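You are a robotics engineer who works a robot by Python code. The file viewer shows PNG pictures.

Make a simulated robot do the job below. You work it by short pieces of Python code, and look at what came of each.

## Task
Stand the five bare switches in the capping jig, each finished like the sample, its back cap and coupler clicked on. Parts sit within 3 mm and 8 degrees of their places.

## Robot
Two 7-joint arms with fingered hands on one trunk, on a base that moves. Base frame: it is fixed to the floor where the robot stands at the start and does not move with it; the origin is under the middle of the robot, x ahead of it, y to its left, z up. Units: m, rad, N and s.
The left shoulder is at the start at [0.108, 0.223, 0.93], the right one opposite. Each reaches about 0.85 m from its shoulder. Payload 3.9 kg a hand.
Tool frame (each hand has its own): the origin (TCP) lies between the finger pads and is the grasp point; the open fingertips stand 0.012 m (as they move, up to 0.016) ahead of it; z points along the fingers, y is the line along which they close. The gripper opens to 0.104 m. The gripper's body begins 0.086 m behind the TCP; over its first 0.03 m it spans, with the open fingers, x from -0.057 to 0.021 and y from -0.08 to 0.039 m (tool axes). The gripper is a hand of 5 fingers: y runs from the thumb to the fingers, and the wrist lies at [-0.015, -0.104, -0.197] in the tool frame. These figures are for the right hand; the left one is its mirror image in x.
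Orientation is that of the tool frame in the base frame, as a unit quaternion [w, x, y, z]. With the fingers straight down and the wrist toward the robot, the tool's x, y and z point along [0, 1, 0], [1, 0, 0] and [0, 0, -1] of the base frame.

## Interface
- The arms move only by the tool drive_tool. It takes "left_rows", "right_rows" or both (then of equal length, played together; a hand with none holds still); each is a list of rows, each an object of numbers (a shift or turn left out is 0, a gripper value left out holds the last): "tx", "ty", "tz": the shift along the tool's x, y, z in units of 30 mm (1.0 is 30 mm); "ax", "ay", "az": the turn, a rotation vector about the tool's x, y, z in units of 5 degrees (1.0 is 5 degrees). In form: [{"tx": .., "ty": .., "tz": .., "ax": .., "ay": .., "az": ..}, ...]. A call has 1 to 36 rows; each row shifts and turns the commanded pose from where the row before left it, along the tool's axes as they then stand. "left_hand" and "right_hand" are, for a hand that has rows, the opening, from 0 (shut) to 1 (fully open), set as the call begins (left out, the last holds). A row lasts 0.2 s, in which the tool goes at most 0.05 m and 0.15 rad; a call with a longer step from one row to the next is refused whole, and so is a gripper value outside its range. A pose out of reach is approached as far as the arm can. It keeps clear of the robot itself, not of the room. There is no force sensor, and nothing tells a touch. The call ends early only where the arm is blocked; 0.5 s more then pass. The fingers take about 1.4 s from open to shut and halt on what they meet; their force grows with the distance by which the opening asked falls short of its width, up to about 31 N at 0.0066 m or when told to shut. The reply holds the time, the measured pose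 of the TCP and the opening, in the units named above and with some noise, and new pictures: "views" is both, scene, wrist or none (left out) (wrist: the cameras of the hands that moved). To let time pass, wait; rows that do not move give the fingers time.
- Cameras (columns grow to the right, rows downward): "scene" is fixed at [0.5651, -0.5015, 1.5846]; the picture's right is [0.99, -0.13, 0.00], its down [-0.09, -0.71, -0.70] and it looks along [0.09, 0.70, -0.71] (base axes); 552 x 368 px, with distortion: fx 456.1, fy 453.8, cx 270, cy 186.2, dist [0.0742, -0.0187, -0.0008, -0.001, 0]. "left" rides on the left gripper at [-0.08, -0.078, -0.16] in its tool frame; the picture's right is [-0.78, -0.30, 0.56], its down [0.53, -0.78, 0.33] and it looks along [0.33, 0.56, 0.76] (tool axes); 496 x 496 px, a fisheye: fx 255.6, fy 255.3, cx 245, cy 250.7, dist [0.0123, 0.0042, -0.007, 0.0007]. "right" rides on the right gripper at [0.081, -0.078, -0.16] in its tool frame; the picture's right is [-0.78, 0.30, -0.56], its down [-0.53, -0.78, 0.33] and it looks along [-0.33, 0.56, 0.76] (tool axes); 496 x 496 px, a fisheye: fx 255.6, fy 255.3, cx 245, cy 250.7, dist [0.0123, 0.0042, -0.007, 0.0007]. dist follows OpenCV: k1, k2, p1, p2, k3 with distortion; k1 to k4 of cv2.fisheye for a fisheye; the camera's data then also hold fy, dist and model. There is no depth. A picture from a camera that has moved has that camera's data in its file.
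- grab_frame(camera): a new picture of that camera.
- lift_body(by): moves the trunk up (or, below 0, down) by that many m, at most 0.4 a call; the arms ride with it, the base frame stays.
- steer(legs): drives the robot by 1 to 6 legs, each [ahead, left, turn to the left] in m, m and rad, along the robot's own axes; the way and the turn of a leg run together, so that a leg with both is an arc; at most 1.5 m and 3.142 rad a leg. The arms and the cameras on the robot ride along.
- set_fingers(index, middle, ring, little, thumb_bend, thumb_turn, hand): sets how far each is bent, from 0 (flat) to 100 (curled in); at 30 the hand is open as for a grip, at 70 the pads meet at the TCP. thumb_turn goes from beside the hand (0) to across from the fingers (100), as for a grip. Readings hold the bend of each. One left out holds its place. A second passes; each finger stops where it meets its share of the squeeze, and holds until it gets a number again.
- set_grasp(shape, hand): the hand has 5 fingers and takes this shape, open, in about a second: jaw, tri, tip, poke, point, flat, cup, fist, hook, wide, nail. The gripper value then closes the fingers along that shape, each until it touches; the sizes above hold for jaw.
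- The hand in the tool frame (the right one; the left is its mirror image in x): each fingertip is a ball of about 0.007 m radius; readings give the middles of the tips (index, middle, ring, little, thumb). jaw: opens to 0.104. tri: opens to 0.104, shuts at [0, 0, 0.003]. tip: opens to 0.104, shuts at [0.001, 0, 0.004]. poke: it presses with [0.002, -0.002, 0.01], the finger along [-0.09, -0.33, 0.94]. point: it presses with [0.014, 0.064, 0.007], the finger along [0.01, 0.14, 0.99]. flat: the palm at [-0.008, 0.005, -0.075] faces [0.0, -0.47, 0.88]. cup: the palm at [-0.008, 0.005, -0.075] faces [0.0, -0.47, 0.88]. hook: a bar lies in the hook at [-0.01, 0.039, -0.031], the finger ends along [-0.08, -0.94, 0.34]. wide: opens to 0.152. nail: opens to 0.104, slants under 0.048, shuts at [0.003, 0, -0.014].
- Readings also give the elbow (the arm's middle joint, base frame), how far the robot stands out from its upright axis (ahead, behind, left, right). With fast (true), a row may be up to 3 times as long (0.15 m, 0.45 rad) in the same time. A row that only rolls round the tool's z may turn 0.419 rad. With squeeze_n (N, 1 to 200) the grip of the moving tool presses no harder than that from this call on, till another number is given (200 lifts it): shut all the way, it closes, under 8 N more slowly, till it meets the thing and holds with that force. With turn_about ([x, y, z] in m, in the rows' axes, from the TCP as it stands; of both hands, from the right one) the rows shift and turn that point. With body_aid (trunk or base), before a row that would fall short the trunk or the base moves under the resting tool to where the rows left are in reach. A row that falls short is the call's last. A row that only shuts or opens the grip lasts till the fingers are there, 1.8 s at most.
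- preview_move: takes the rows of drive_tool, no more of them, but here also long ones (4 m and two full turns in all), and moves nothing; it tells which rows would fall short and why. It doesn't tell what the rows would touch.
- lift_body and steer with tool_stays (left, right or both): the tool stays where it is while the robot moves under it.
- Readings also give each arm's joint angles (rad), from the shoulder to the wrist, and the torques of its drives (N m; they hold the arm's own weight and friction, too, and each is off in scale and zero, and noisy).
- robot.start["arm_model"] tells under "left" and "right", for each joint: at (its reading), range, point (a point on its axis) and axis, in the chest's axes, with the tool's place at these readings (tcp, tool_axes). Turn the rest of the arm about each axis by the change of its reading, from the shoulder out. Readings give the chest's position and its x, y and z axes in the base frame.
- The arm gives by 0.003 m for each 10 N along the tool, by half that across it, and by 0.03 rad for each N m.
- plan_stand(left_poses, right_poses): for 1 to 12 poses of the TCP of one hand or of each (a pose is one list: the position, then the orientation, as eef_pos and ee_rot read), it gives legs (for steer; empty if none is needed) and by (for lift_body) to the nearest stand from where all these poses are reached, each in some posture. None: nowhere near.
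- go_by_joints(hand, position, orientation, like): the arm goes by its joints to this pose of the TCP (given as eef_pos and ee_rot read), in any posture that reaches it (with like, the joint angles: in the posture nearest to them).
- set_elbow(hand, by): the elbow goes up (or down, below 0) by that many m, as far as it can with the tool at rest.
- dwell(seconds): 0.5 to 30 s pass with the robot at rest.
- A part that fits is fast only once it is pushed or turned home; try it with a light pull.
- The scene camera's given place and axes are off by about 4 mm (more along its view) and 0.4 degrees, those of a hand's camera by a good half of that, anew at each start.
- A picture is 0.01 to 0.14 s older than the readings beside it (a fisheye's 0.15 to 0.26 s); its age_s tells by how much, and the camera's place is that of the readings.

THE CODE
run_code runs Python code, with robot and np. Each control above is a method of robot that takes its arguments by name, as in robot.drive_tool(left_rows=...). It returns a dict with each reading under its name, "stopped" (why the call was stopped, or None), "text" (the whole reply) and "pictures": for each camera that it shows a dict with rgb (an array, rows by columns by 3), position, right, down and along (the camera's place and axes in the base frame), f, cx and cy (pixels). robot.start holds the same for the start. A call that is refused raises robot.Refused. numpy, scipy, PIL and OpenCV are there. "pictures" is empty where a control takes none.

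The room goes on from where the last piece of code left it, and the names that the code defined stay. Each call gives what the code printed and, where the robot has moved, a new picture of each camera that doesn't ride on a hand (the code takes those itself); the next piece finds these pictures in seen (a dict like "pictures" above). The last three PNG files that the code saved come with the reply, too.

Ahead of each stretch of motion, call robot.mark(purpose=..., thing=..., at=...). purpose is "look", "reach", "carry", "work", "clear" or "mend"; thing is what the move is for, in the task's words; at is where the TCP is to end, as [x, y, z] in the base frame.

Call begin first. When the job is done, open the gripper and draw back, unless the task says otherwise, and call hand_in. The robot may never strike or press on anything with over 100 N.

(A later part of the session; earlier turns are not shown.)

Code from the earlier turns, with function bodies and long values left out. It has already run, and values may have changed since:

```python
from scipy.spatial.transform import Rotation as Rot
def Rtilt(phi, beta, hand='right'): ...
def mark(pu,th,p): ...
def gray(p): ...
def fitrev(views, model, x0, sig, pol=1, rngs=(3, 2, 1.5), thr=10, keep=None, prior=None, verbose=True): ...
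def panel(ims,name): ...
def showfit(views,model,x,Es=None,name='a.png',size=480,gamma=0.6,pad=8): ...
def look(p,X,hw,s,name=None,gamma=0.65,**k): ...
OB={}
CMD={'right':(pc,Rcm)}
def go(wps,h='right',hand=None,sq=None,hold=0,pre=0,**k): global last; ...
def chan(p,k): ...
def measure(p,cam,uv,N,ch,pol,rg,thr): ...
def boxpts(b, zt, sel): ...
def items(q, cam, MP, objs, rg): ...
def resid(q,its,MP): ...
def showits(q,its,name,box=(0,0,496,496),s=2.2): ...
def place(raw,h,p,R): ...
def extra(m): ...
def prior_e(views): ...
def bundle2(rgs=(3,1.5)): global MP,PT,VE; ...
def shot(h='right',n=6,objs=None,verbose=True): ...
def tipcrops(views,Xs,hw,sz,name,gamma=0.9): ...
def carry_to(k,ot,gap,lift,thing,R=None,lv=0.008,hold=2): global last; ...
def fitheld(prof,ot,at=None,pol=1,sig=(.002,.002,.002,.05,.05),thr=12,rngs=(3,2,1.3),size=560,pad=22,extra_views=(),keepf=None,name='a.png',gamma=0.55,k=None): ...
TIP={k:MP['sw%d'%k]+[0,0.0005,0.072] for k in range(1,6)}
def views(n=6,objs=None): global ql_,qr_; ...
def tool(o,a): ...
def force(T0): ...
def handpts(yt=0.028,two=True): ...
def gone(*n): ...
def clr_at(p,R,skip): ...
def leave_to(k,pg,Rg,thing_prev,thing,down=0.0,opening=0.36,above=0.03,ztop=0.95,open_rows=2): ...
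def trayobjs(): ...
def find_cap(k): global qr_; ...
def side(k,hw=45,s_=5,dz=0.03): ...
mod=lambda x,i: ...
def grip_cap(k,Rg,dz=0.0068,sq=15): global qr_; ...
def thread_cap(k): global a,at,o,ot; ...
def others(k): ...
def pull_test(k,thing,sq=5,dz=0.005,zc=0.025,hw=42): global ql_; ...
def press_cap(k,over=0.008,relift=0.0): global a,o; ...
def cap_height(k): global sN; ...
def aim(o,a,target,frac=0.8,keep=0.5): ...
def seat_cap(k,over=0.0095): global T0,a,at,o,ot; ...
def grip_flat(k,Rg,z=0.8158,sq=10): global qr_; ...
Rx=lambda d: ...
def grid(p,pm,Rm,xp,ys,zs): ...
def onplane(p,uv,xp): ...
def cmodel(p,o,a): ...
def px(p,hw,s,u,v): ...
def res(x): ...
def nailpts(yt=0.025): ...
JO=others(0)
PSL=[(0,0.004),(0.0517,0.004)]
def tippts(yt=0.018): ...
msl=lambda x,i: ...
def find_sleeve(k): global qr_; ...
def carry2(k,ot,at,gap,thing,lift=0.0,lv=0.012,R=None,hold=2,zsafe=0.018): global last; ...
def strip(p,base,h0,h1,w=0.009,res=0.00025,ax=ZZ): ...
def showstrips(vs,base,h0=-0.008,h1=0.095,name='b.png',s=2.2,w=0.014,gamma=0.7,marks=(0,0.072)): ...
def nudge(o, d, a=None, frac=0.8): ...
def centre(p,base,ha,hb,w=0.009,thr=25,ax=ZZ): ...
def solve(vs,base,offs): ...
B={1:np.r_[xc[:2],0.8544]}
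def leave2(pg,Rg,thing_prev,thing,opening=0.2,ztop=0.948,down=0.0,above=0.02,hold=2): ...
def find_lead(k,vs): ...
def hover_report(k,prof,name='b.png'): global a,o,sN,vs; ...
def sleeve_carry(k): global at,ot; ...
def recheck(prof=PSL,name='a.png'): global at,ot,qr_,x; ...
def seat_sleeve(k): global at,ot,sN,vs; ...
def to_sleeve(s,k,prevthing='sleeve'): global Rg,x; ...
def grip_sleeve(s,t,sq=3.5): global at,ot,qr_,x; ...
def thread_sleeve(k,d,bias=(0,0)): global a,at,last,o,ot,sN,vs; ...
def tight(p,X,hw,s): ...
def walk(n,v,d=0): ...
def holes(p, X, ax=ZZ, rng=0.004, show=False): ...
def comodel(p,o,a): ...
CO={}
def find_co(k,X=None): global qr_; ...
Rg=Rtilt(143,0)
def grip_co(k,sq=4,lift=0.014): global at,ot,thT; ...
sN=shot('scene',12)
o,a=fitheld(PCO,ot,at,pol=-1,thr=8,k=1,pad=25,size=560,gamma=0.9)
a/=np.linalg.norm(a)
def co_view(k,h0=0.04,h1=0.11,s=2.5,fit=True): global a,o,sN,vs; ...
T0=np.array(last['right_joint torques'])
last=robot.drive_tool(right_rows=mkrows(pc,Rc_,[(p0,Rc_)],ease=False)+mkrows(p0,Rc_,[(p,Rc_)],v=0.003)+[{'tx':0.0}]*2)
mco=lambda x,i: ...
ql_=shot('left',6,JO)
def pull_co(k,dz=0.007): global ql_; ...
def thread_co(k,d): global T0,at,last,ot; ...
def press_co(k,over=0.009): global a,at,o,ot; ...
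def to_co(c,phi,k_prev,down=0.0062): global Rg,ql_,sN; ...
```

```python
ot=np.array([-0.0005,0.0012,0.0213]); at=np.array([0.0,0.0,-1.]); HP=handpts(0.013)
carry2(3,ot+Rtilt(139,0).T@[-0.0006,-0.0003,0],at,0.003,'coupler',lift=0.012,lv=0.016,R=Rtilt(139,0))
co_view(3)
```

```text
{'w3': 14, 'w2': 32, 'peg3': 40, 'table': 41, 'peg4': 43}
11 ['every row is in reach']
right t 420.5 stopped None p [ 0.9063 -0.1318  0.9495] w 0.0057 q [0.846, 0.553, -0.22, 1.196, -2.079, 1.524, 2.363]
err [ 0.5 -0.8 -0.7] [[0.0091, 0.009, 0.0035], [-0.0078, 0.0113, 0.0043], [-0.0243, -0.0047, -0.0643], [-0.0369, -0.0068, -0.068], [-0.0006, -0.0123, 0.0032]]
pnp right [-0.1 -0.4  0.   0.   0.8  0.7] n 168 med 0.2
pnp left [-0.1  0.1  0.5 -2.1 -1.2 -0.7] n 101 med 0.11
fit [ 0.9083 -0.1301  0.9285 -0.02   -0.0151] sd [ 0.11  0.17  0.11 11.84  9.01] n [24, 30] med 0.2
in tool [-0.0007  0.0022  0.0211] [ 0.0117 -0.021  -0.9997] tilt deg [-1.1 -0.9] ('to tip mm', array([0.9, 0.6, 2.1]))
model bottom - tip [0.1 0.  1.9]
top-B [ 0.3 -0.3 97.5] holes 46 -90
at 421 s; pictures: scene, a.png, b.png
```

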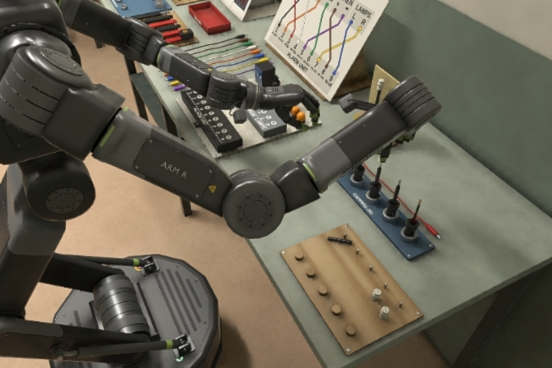

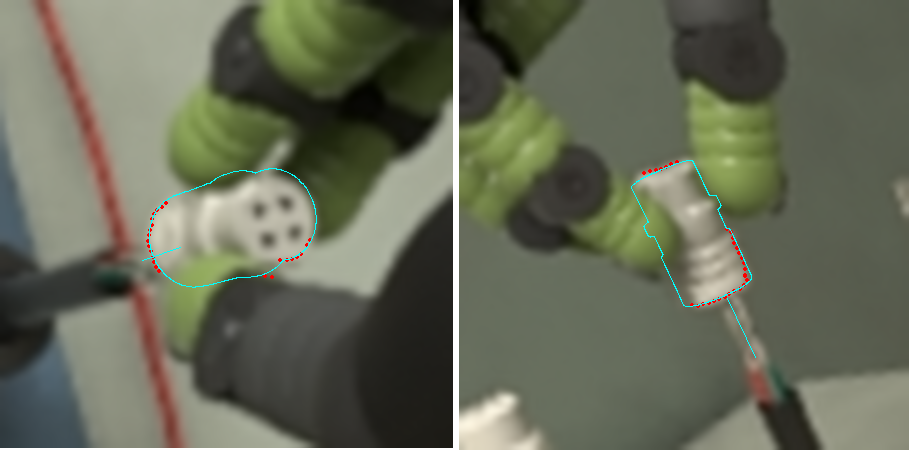

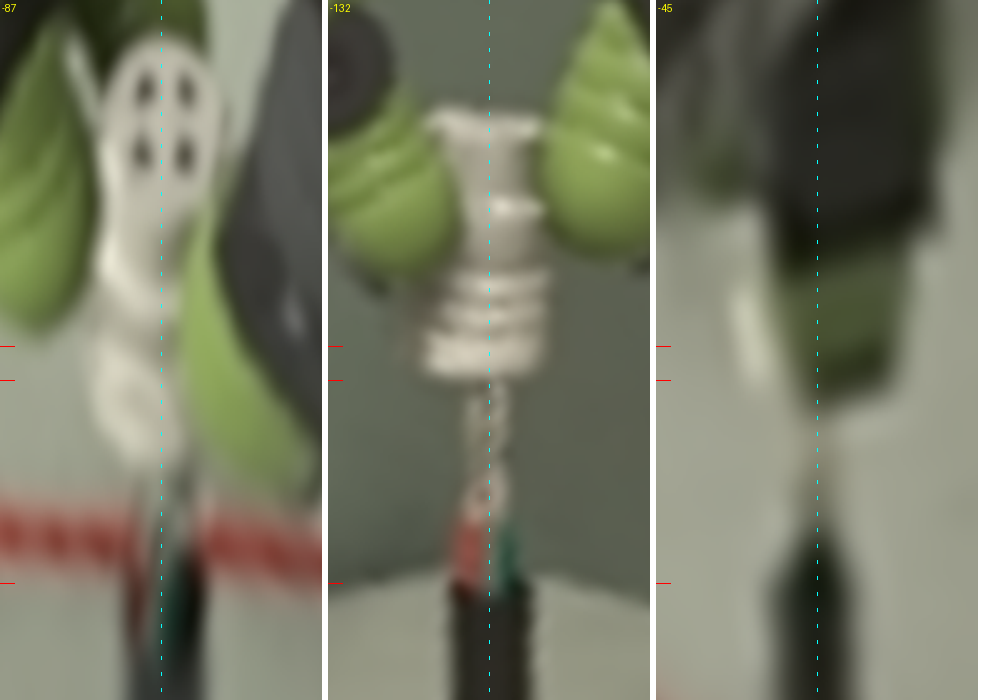

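```python
thread_co(3,[0.0007,0.0008])
```

```text
right t 422.2 stopped None p [ 0.9059 -0.1332  0.9375] w 0.0064 q [0.826, 0.552, -0.222, 1.187, -2.077, 1.501, 2.346]
err [ 0.7 -1.4  0.9] [-0.3 -0.7  0.4] [[0.0091, 0.009, 0.0035], [-0.0085, 0.0113, 0.0047], [-0.0243, -0.0047, -0.0643], [-0.0369, -0.0068, -0.068], [-0.0006, -0.0123, 0.0032]]
pnp right [-0.4 -0.5  0.5  0.4  0.3  1.3] n 161 med 0.21
pnp left [-0.1  0.1  0.5 -2.2 -1.2 -0.6] n 101 med 0.11
fit [ 0.9073 -0.1306  0.9161 -0.0098 -0.0663] sd [ 0.17  0.18  0.12 11.49 10.34] n [32, 31] med 0.22
in tool [0.0001 0.0022 0.021 ] [-0.0306 -0.0524 -0.9982] tilt deg [-0.6 -3.8] ('to tip mm', array([ -0.1,   0.1, -10.3]))
model bottom - tip [  0.4  -0.4 -10.4]
top-B [ 0.3 -2.2 85.2] holes 45 -83
at 422 s; pictures: scene, a.png, b.png
```

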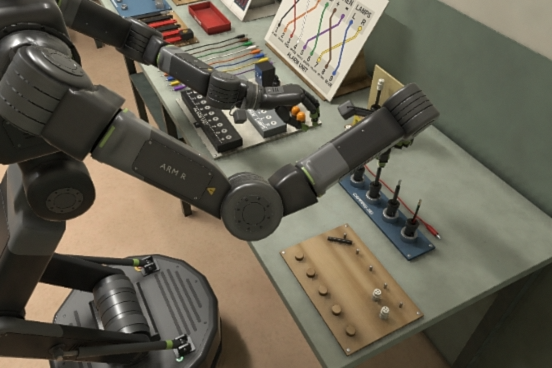

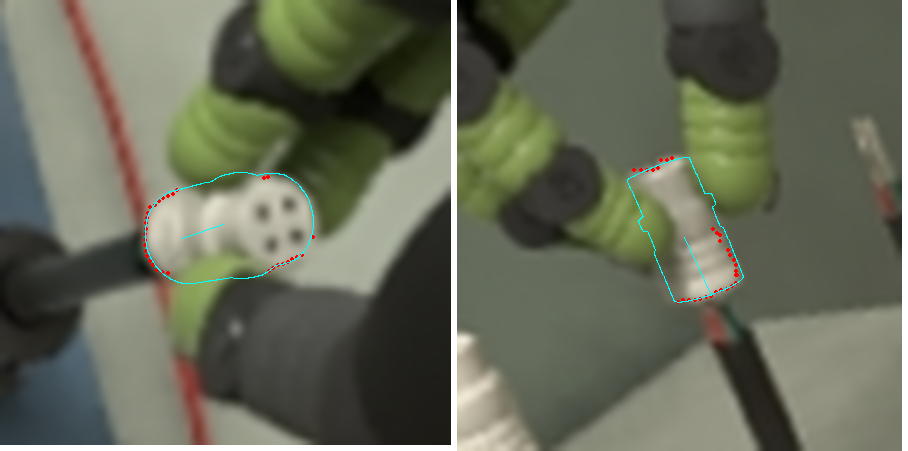

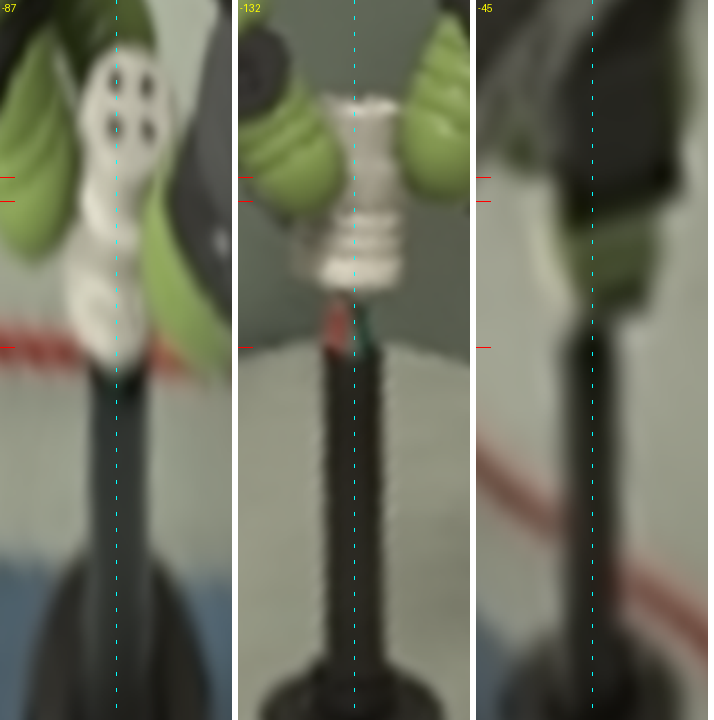

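```python
def press_co(k,over=0.009,frac=0.6):
    global ot,at,o,a
    ot,at=tool(o,a); d=B[k]+[0,0,0.056]-o
    p1,R=nudge(o,d*[0.8,0.8,1]+[-0.0002,-0.0003,0],a,frac); mark('work','coupler',p1)
    go([(p1,R),(p1-[0,0,over],R)],hand=0.0,sq=14,v=0.003,w=0.025,pre=1,hold=2,blend=0.0005); print(force(T0),last['right_fingertips'])
    ot=ot-[0,0,0.001]; co_view(k,h0=-0.01,h1=0.09,s=1.8); print('coupler over switch',((o-B[k])*1000).round(1))
press_co(3)
```

```text
right t 424.1 stopped None p [ 0.9066 -0.1307  0.9292] w 0.0056 q [0.822, 0.548, -0.246, 1.192, -2.11, 1.484, 2.356]
   rows 9 err mm [1.6 0.8 7.2] deg [ 0.33 -0.25 -0.07]
[ 0.1 -0.8 11.7] [[0.0096, 0.009, 0.0042], [-0.0107, 0.0104, 0.0041], [-0.025, -0.0035, -0.065], [-0.0379, -0.0065, -0.0707], [-0.0012, -0.0099, 0.0033]]
pnp right [-0.2 -0.3 -0.5  0.2 -0.5  1.4] n 160 med 0.2
pnp left [-0.7 -0.5  0.5  0.6 -2.2 -1.5] n 102 med 0.1
fit [ 0.9076 -0.1294  0.9103 -0.0081  0.0204] sd [ 0.14  0.14  0.15 13.62  9.73] n [28, 30] med 0.2
in tool [-0.0001  0.0023  0.0192] [-0.0005 -0.0162 -0.9999] tilt deg [-0.5  1.2] ('to tip mm', array([  0.2,   1.3, -16.2]))
model bottom - tip [ -0.1   1.3 -17. ]
top-B [ 1.6  1.1 78.6] holes 43 -88
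coupler over switch [ 0.4  1.5 55.8]
at 424 s; pictures: scene, a.png, b.png
```

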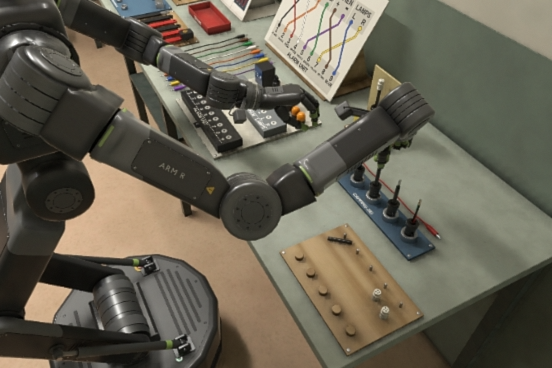

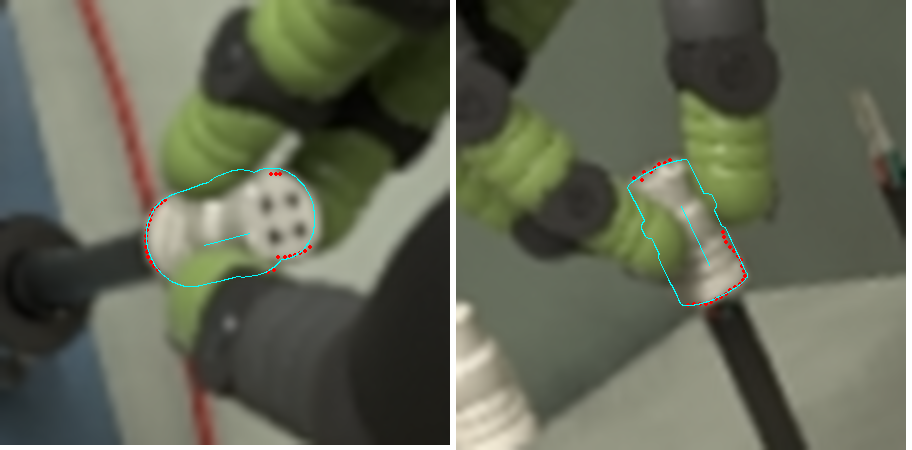

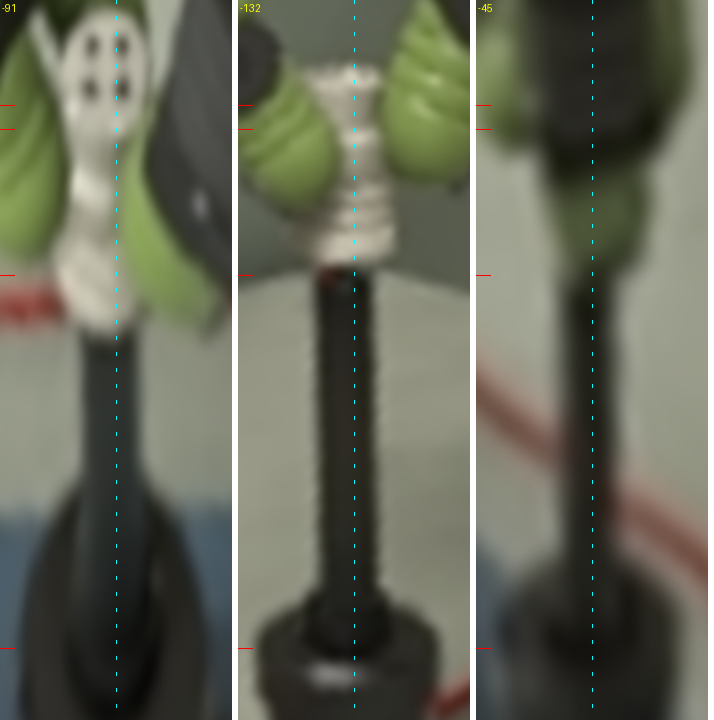

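```python
pc,Rc_=CMD['right']; go([(pc+[-0.0003,-0.0008,-0.0012],Rc_)]); print(force(T0)); ql_=shot('left',4,JO); pull_co(3,0.006)
```

```text
right t 424.8 stopped None p [ 0.9063 -0.1315  0.9301] w 0.0057 q [0.82, 0.548, -0.244, 1.19, -2.108, 1.482, 2.353]
   rows 1 err mm [1.6 0.9 9.3] deg [ 0.49 -0.21 -0.07]
[ 0.7 -0.4 12. ]
pnp left [-0.7 -0.5  0.4  1.1 -2.1 -1.6] n 102 med 0.11
right t 426.2 stopped None p [ 0.9045 -0.1318  0.9356] w 0.004 q [0.831, 0.553, -0.248, 1.204, -2.107, 1.504, 2.372]
   rows 7 err mm [-0.2  0.6 -0.5] deg [0.36 0.26 0.04]
[[0.0083, 0.0091, 0.0043], [-0.0094, 0.0093, 0.004], [-0.025, -0.0035, -0.065], [-0.0379, -0.0065, -0.0707], [-0.0014, -0.01, 0.0032]]
pnp left [-0.6 -0.5  0.5  1.  -2.  -2.1] n 101 med 0.1
at 426 s; pictures: scene, b.png
```

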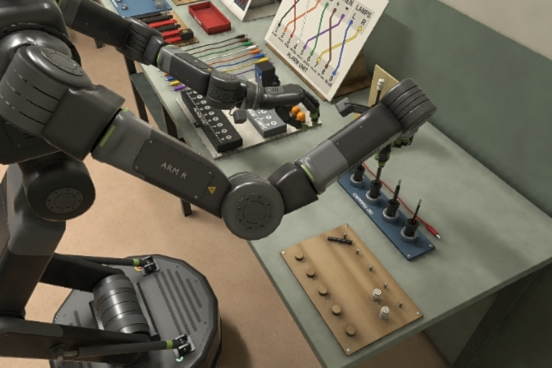

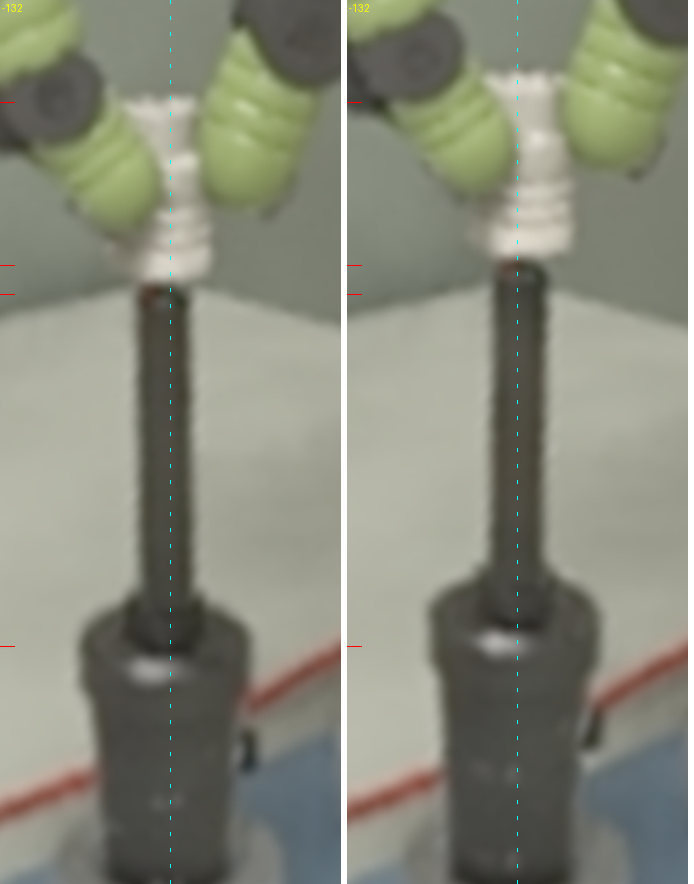

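```python
HP=handpts(0.0205); CO[5]=(np.r_[PT['co5'][:2],0.8294],0)
for c in (4,5):
    for phi in (115,125,135,145): print(c,phi,clr_at(np.r_[CO[c][0][:2],0.8275],Rtilt(phi,0),('co%d'%c,)))
```

```text
4 115 {'co5': 12, 'table': 15, 'peg5': 46, 'peg4': 47, 'peg3': 74}
4 125 {'co5': 7, 'table': 15, 'peg5': 47, 'peg4': 51, 'peg3': 78}
4 135 {'co5': 3, 'table': 15, 'peg5': 49, 'peg4': 55, 'peg3': 81}
4 145 {'co5': -1, 'table': 15, 'peg5': 53, 'peg4': 59, 'peg3': 77}
5 115 {'co4': 3, 'table': 15, 'peg5': 37, 'peg4': 61, 'peg3': 99}
5 125 {'co4': -1, 'table': 15, 'peg5': 40, 'peg4': 65, 'peg3': 96}
5 135 {'co4': -4, 'table': 15, 'peg5': 43, 'peg4': 68, 'peg3': 92}
5 145 {'co4': -5, 'table': 15, 'peg5': 47, 'peg4': 65, 'peg3': 89}
at 426 s; pictures: none, as the robot has not moved
```

```python
t=to_co(4,126,3,down=0.0048)
```

```text
at grip {'co5': 7, 'table': 15, 'peg5': 46, 'peg4': 51, 'peg3': 78}
right t 427.0 stopped None p [ 0.9049 -0.132   0.9314] w 0.004 q [0.826, 0.553, -0.248, 1.201, -2.107, 1.496, 2.367]
   rows 2 err mm [0.2 0.3 0.1] deg [0.46 0.2  0.04]
{'co4': 9, 'co5': 12, 'w3': 14, 'w4': 28, 'table': 33}
10 ['every row is in reach']
right t 428.9 stopped None p [ 0.905  -0.1325  0.9309] w 0.0234 q [0.826, 0.553, -0.248, 1.199, -2.105, 1.496, 2.365]
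   rows 1 err mm [ 0.3 -0.2 -0.4] deg [0.36 0.26 0.04]
right t 432.3 stopped None p [ 0.7565 -0.3423  0.8259] w 0.0234 q [0.218, 0.805, 0.255, 1.211, -1.885, 1.358, 2.066]
   rows 16 err mm [ 0.5  0.4 -1.3] deg [ 0.34 -0.12 -0.06]
pnp right [ 0.5 -0.1 -0.4  1.3 -0.6 -0. ] n 200 med 0.08
map-cmd [ 0.6  0.5 -0.7] top [ 0.7578 -0.3423  0.8294] 52 3.18 -93 in tool [-0.0008  0.0009 -0.0029] [[0.0093, 0.0202, 0.0034], [-0.0088, 0.02, 0.0037], [-0.025, -0.0074, -0.0563], [-0.0358, -0.0075, -0.0622], [-0.0007, -0.0216, 0.0028]]
pnp left [ 0.3 -0.   0.7 -1.9 -0.2 -0.9] n 101 med 0.12
at 432 s; pictures: scene, b.png
```

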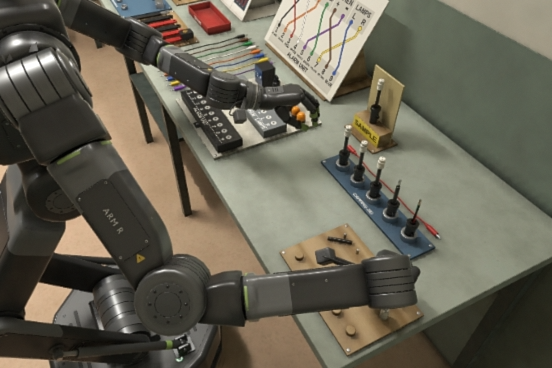

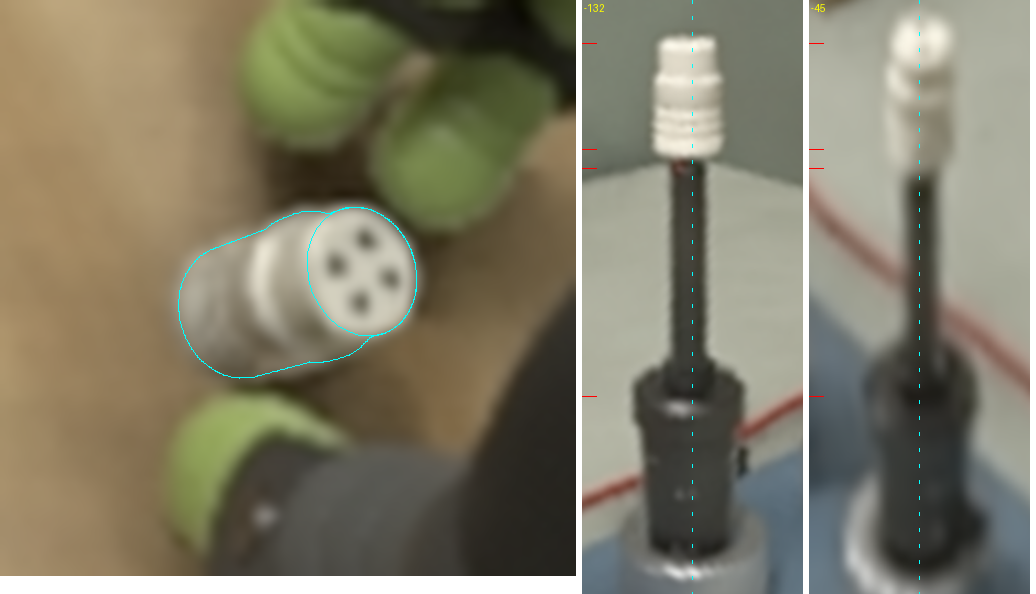

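```python
pc,Rc_=CMD['right']; go([(pc+[0.0002,-0.0003,0.0016],Rc_)]); grip_co(4)
```

```text
right t 432.8 stopped None p [ 0.757  -0.3427  0.8276] w 0.0233 q [0.223, 0.808, 0.253, 1.208, -1.883, 1.36, 2.066]
   rows 1 err mm [ 0.8  0.3 -1.2] deg [ 0.43 -0.18 -0.17]
right t 434.5 stopped None p [ 0.757  -0.3427  0.8277] w 0.0045 q [0.223, 0.808, 0.253, 1.21, -1.883, 1.36, 2.066]
   rows 2 err mm [ 0.8  0.3 -1.1] deg [ 0.44 -0.18 -0.06]
pnp right [ 0.8  0.1 -0.1 -0.7 -1.2 -0.5] n 200 med 0.1
map-cmd [ 1.  -0.2 -0.7] top [ 0.7581 -0.3426  0.8294] 53 3.19 -85 in tool [-0.0001  0.001  -0.0013] [[0.0101, 0.0093, 0.0043], [-0.0089, 0.009, 0.0037], [-0.0243, -0.007, -0.0612], [-0.0365, -0.0074, -0.0675], [-0.0005, -0.0127, 0.0028]]
span 0.021849999999999998
right t 435.7 stopped None p [ 0.7548 -0.3434  0.8412] w 0.0044 q [0.216, 0.826, 0.262, 1.246, -1.874, 1.381, 2.1]
   rows 5 err mm [-1.4 -0.4 -1.6] deg [ 0.44 -0.18 -0.06]
pnp right [ 2.1 -1.5  1.3  0.2 -0.7 -1.1] n 200 med 0.12
map-cmd [ 1.3  0.1 -1. ] top [ 0.7582 -0.3424  0.8434] 53 3.13 -88 in tool [-0.      0.0008 -0.0016] [[0.0101, 0.0093, 0.0043], [-0.0089, 0.009, 0.0037], [-0.0248, -0.0058, -0.0616], [-0.0364, -0.007, -0.0676], [-0.0005, -0.0127, 0.0028]]
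holes vs heading 16.981531394971398 -> place at 118.0184686050286
at 436 s; pictures: scene, a.png
```

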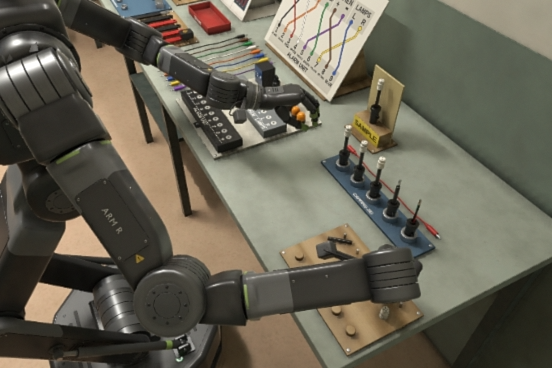

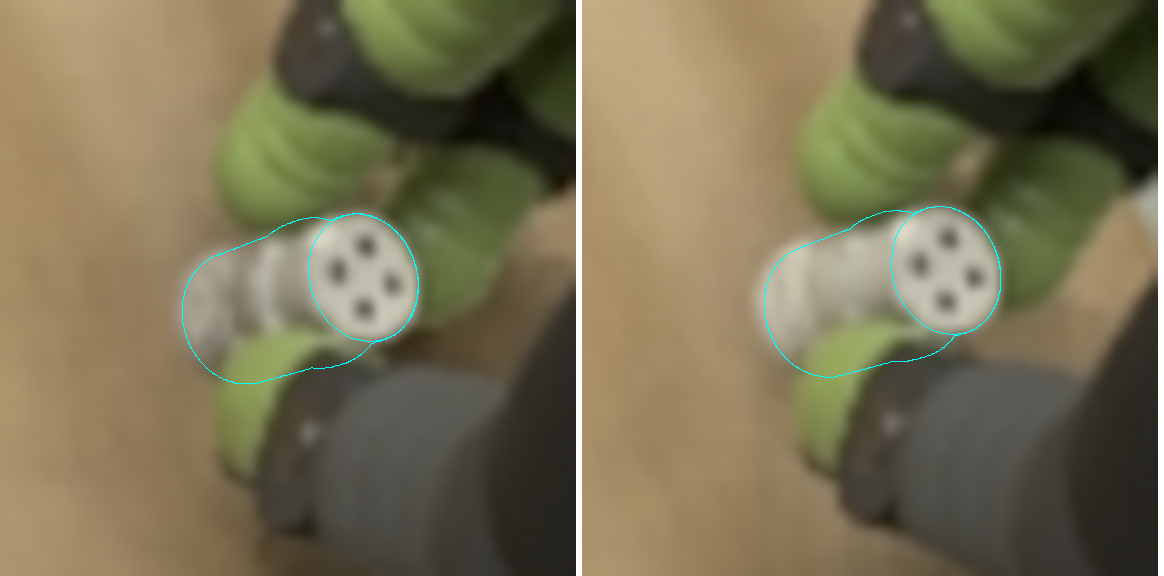

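```python
ot=np.array([0.0,0.0014,0.0223]); at=np.array([0.0,-0.01,-1.]); HP=handpts(0.013)
carry2(4,ot+Rtilt(120,0).T@[-0.0006,-0.0002,0],at,0.0035,'coupler',lift=0.012,lv=0.016,R=Rtilt(120,0))
co_view(4)
```

```text
{'w4': 16, 'co5': 20, 'w3': 35, 'w5': 39, 'table': 43}
10 ['every row is in reach']
right t 438.6 stopped None p [ 0.9064 -0.1953  0.9506] w 0.0044 q [0.782, 0.641, -0.168, 1.253, -2.175, 1.436, 2.611]
err [ 0.4 -1.6 -1.1] [[0.0101, 0.0093, 0.0043], [-0.0089, 0.009, 0.0037], [-0.0248, -0.0058, -0.0616], [-0.0364, -0.007, -0.0676], [-0.0005, -0.0127, 0.0028]]
pnp right [-0.3 -0.6 -0.3 -0.2 -0.3  1.4] n 176 med 0.11
pnp left [ 0.2 -0.   0.6 -2.1  0.  -1. ] n 101 med 0.12
fit [ 0.9062 -0.1934  0.9285  0.0048  0.0073] sd [ 0.14  0.1   0.13 12.32  7.89] n [34, 33] med 0.19
in tool [0.0009 0.0006 0.0222] [ 0.0073  0.0029 -1.    ] tilt deg [0.3 0.4] ('to tip mm', array([-1.3, -0.2,  2.1]))
model bottom - tip [-0.2 -0.6  2.1]
top-B [-0.1 -0.7 97.7] holes 47 -85
at 439 s; pictures: scene, a.png, b.png
```

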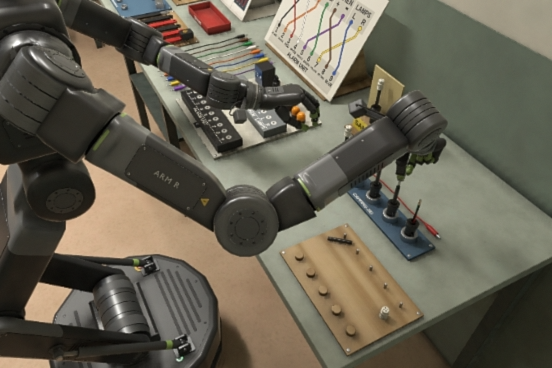

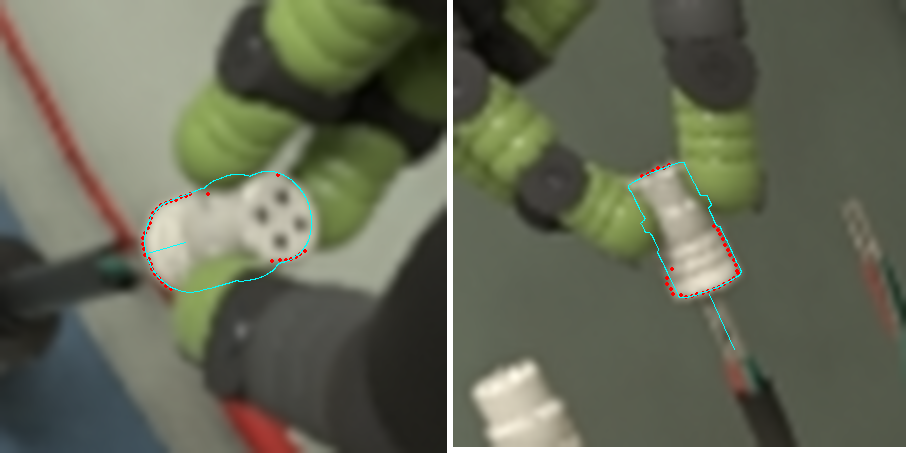

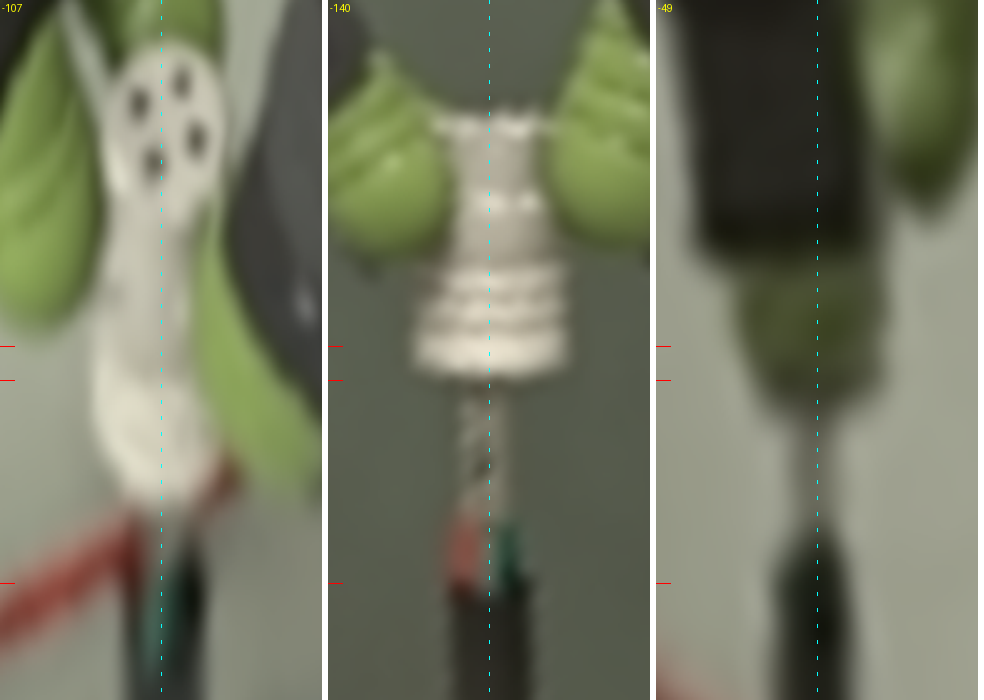

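```python
thread_co(4,[-0.0007,0.0002])
```

```text
right t 440.3 stopped None p [ 0.907  -0.1949  0.9381] w 0.0041 q [0.761, 0.635, -0.168, 1.244, -2.176, 1.408, 2.599]
err [ 0.3 -1.1  0. ] [-0.9 -0.1  0.1] [[0.0101, 0.0093, 0.0043], [-0.0089, 0.009, 0.0037], [-0.0248, -0.0058, -0.0616], [-0.0364, -0.007, -0.0676], [-0.0005, -0.0127, 0.0028]]
pnp right [-0.6 -0.6 -0.1 -0.4 -1.   0.8] n 174 med 0.19
pnp left [ 0.2 -0.   0.6 -2.1 -0.1 -1.1] n 101 med 0.12
fit [ 0.9064 -0.1928  0.9156  0.0007  0.016 ] sd [ 0.14  0.1   0.15 11.61  6.87] n [36, 31] med 0.17
in tool [0.0011 0.0006 0.0223] [ 0.0169  0.0029 -0.9999] tilt deg [0.  0.9] ('to tip mm', array([ -1.1,   0.4, -10.8]))
model bottom - tip [ -1.    0.3 -10.7]
top-B [ 0.   0.  84.9] holes 44 -86
at 440 s; pictures: scene, a.png, b.png
```

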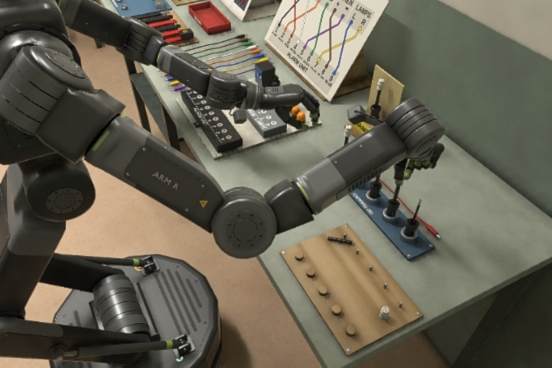

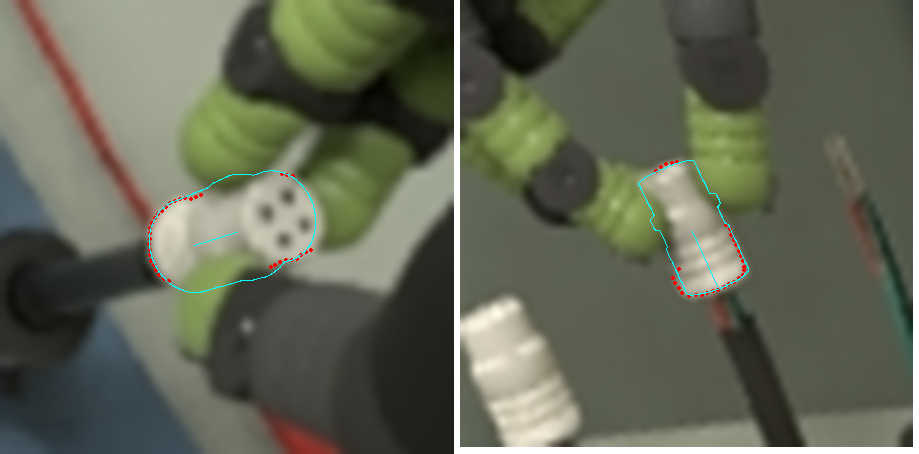

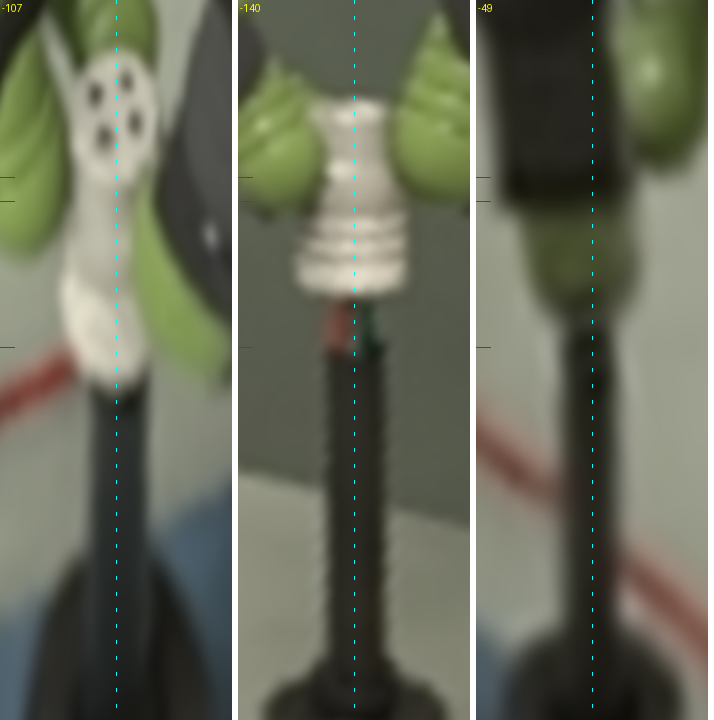

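```python
o=o+[0.0005,0,0]; press_co(4,over=0.0098,frac=0.0)
```

```text
right t 442.4 stopped None p [ 0.9069 -0.195   0.932 ] w 0.0039 q [0.752, 0.63, -0.166, 1.225, -2.173, 1.382, 2.58]
   rows 10 err mm [ 0.2 -0.3  9. ] deg [ 0.26 -0.72  0.14]
[-0.5 -0.5 13.1] [[0.0094, 0.0088, 0.0049], [-0.0094, 0.0084, 0.0032], [-0.0258, -0.0037, -0.0646], [-0.0368, -0.0052, -0.0702], [-0.0001, -0.0109, 0.0026]]
pnp right [-0.3 -0.3  0.5  0.4 -0.1  0.5] n 170 med 0.2
pnp left [ 0.2 -0.   0.6 -1.9 -1.3 -1.3] n 101 med 0.11
fit [ 0.9082 -0.1931  0.9103  0.0009  0.0032] sd [ 0.14  0.1   0.17 10.75  8.68] n [31, 32] med 0.18
in tool [0.0007 0.0015 0.0212] [ 0.0004  0.0079 -1.    ] tilt deg [0.1 0.2] ('to tip mm', array([  0.8,   0.2, -16.1]))
model bottom - tip [  0.4   0.  -16.1]
top-B [ 2.  -0.3 79.5] holes 42 -94
coupler over switch [ 1.   0.4 55.9]
at 442 s; pictures: scene, a.png, b.png
```

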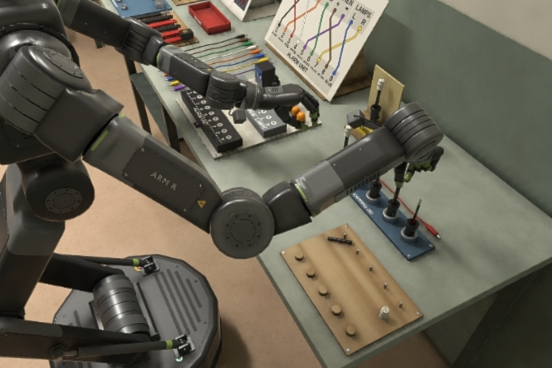

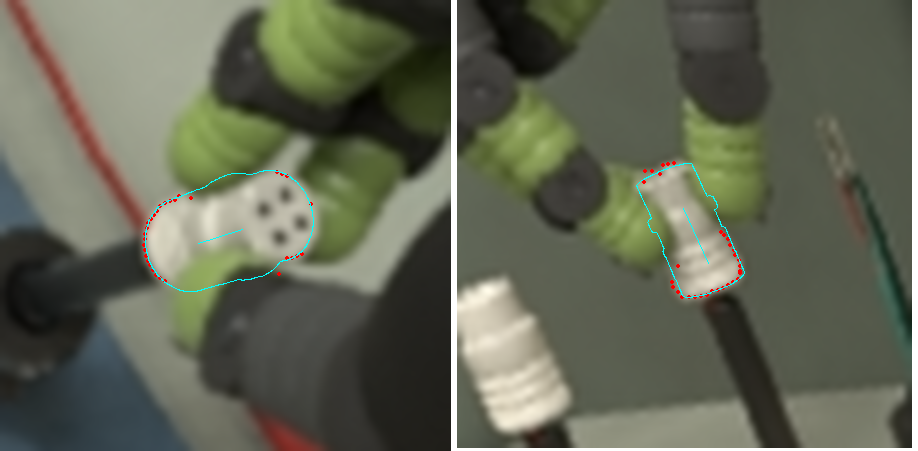

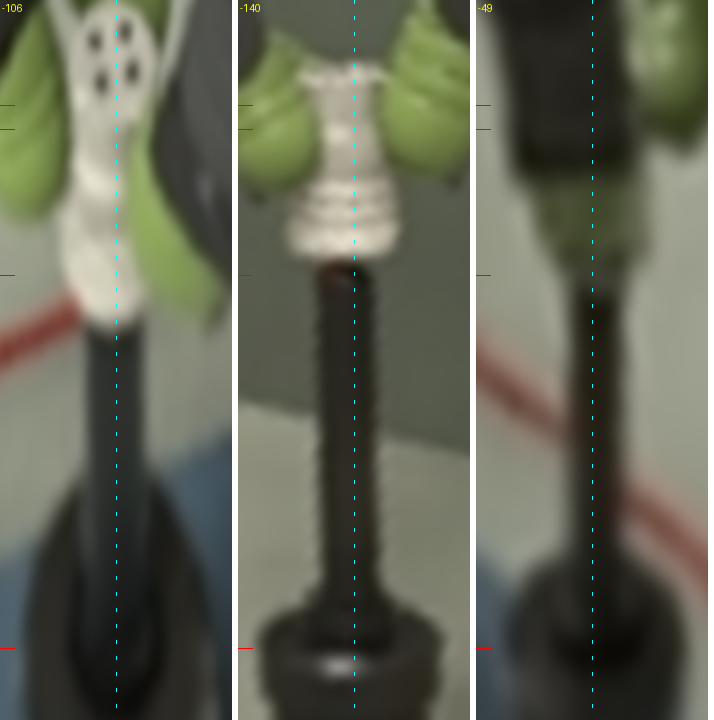

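```python
pull_co(4,0.006)
qr_=shot('right',8,JO+['tray']); sN=shot('scene',10)
panel([look(sN,[0.772,-0.195,0.81],24,14,gamma=0.7),look(qr_,[0.772,-0.195,0.81],40,8.4,gamma=0.7)],'a.png')
```

```text
right t 444.0 stopped None p [ 0.9068 -0.1965  0.9366] w 0.003 q [0.759, 0.621, -0.145, 1.236, -2.194, 1.419, 2.583]
   rows 7 err mm [ 0.1 -1.8 -1.4] deg [ 0.2  -0.07  0.25]
[[0.0093, 0.0081, 0.0039], [-0.0079, 0.0082, 0.0042], [-0.0248, -0.0055, -0.063], [-0.0363, -0.0057, -0.0683], [-0.0019, -0.0117, 0.003]]
pnp left [-0.3  0.1 -0.  -0.8 -0.  -1.2] n 103 med 0.09
pnp right [-0.2 -1.1 -0.5  0.2 -0.4  1.3] n 171 med 0.13
at 444 s; pictures: scene, b.png, a.png
```

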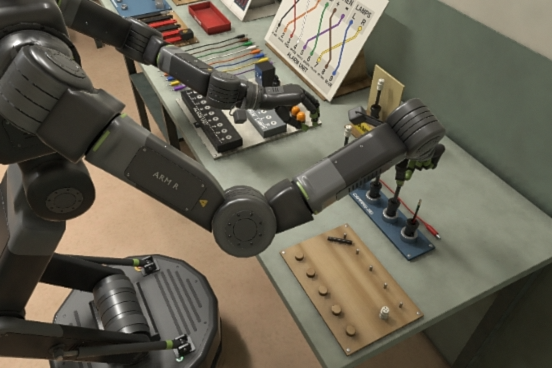

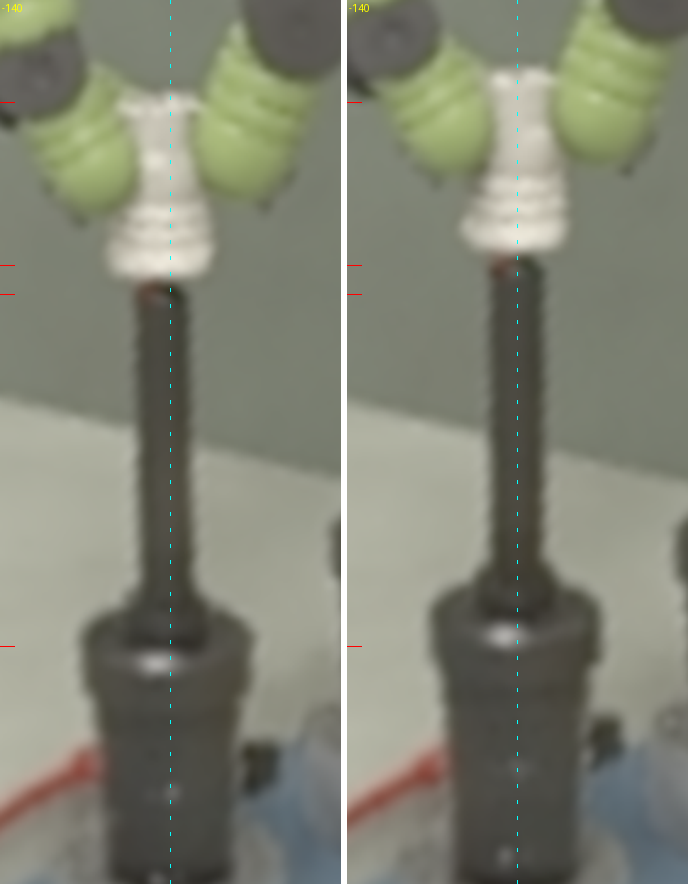

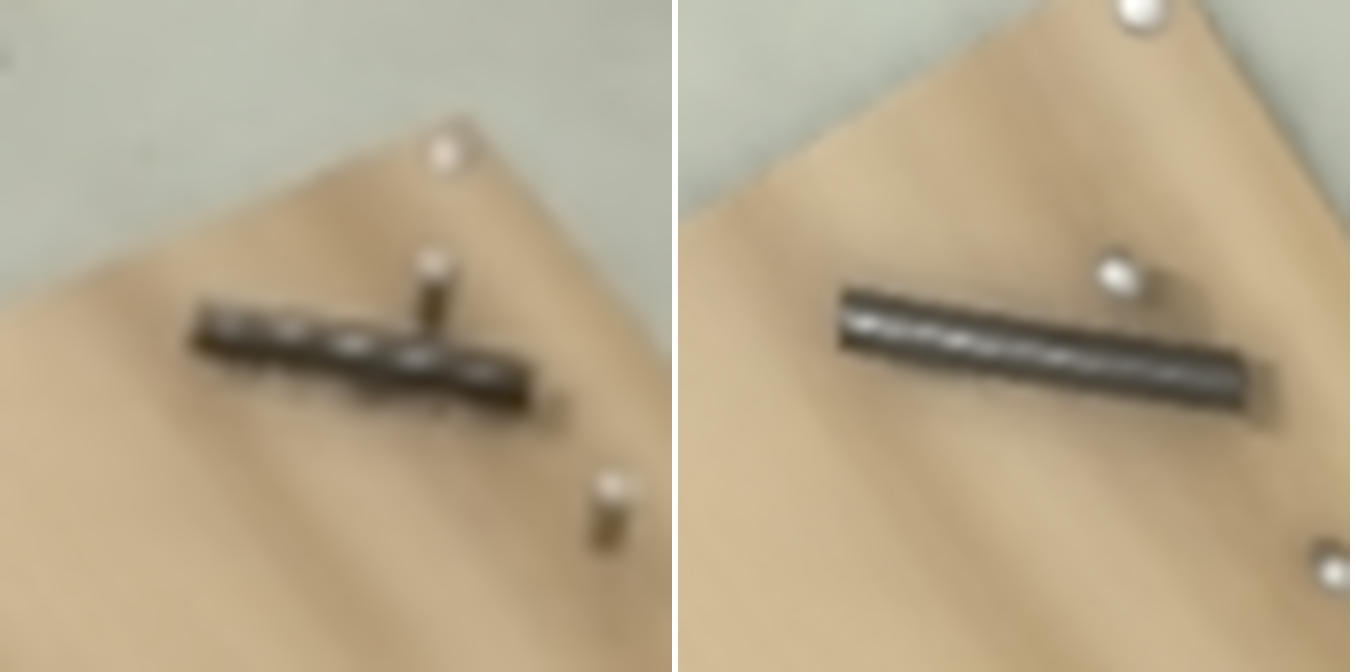

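```python
mly=lambda x,i:(x[:3],np.array([np.cos(x[3]),np.sin(x[3]),0.0]),PSL)
xl,Es=fitrev([qr_,sN],mly,[0.7505,-0.180,0.8098,np.radians(-35)],[.003,.003,.0005,.05],thr=12,rngs=(5,3,1.5)); showfit([qr_,sN],mly,xl,Es,'a.png',size=500)
hs=np.degrees(xl[3]); print(xl,hs)
NP=np.array([0.002,-0.001,-0.0145])
def longrows(p0,R0,wps):
    rows=[]
    for p1,R1 in wps:
        t=R0.T@(np.array(p1)-p0)/0.03; a_=Rot.from_matrix(R0.T@R1).as_rotvec()/np.radians(5); rows.append(dict(zip(['tx','ty','tz','ax','ay','az'],[float(v) for v in np.r_[t,a_]]))); p0,R0=np.array(p1),R1
    return rows
def lp(wps):
    r=robot.preview_move(right_rows=longrows(*CMD['right'],wps)); return ' | '.join(l for l in r['text'].split('\n') if 'fingertips' not in l)[:260]
Rp=Rtilt(180+hs,-32); Pp=xl[:3]+0.007*np.array([np.cos(xl[3]),np.sin(xl[3]),0])+[0,0,0.004]
pick=[(Pp+[0,0,0.06]-Rp@NP,Rp),(Pp-Rp@NP,Rp),(Pp+[0,0,0.08]-Rp@NP,Rp)]
print(lp(pick))
for phi in (0,20,40,60,80,100,120,140):
    R=Rtilt(phi,58); print(phi,lp(pick+[(np.array([0.85,-0.25,0.99])-R@NP,R),(B[5]+[0,0,0.125]-R@NP,R),(B[5]+[0,0,0.046]-R@NP,R)]))
```

```text
fit [ 0.7535 -0.1802  0.8093 -0.7093] sd [0.11 0.11 0.19 2.87] n [118, 56] med 0.2
[ 0.7535 -0.1802  0.8093 -0.7093] -40.64150810120711
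every row is in reach
0 right hand would fall short: row 4, 5, 6 (row 4: the arm would meet the robot's body; short by 0.056 m and 0.995 rad; another posture of the arm reaches the last pose; with body_aid the robot looks for a place from which the rows are in reach)
20 right hand would fall short: row 4, 5, 6 (row 4: the arm would meet the robot's body; short by 0.031 m and 0.489 rad; another posture of the arm reaches the last pose; with body_aid the robot looks for a place from which the rows are in reach)
40 right hand would fall short: row 4, 5, 6 (row 4: joint 5, 7 at its end (1 is at the shoulder); short by 0.011 m and 0.157 rad; another posture of the arm reaches the last pose; with body_aid the robot looks for a place from which the rows are in reach)
60 every row is in reach
80 every row is in reach
100 right hand would fall short: row 5, 6 (row 5: the arm is stretched; short by 0.021 m and 0.0 rad; the last pose is in reach with the trunk moved by -0.2 m; with body_aid the robot looks for a place from which the rows are in reach)
120 right hand would fall short: row 4, 5, 6 (row 4: the arm is stretched; short by 0.016 m and 0.175 rad; the last pose is in reach with the trunk moved by -0.25 m; with body_aid the robot looks for a place from which the rows are in reach)
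140 right hand would fall short: row 4, 5, 6 (row 4: the arm is stretched; short by 0.033 m and 0.367 rad; no clear posture reaches the last pose from here; it does with the base 0.1 m ahead and 0.0 to the left and the trunk moved by -0.3; with body_aid the robot
at 444 s; pictures: scene, a.png
```

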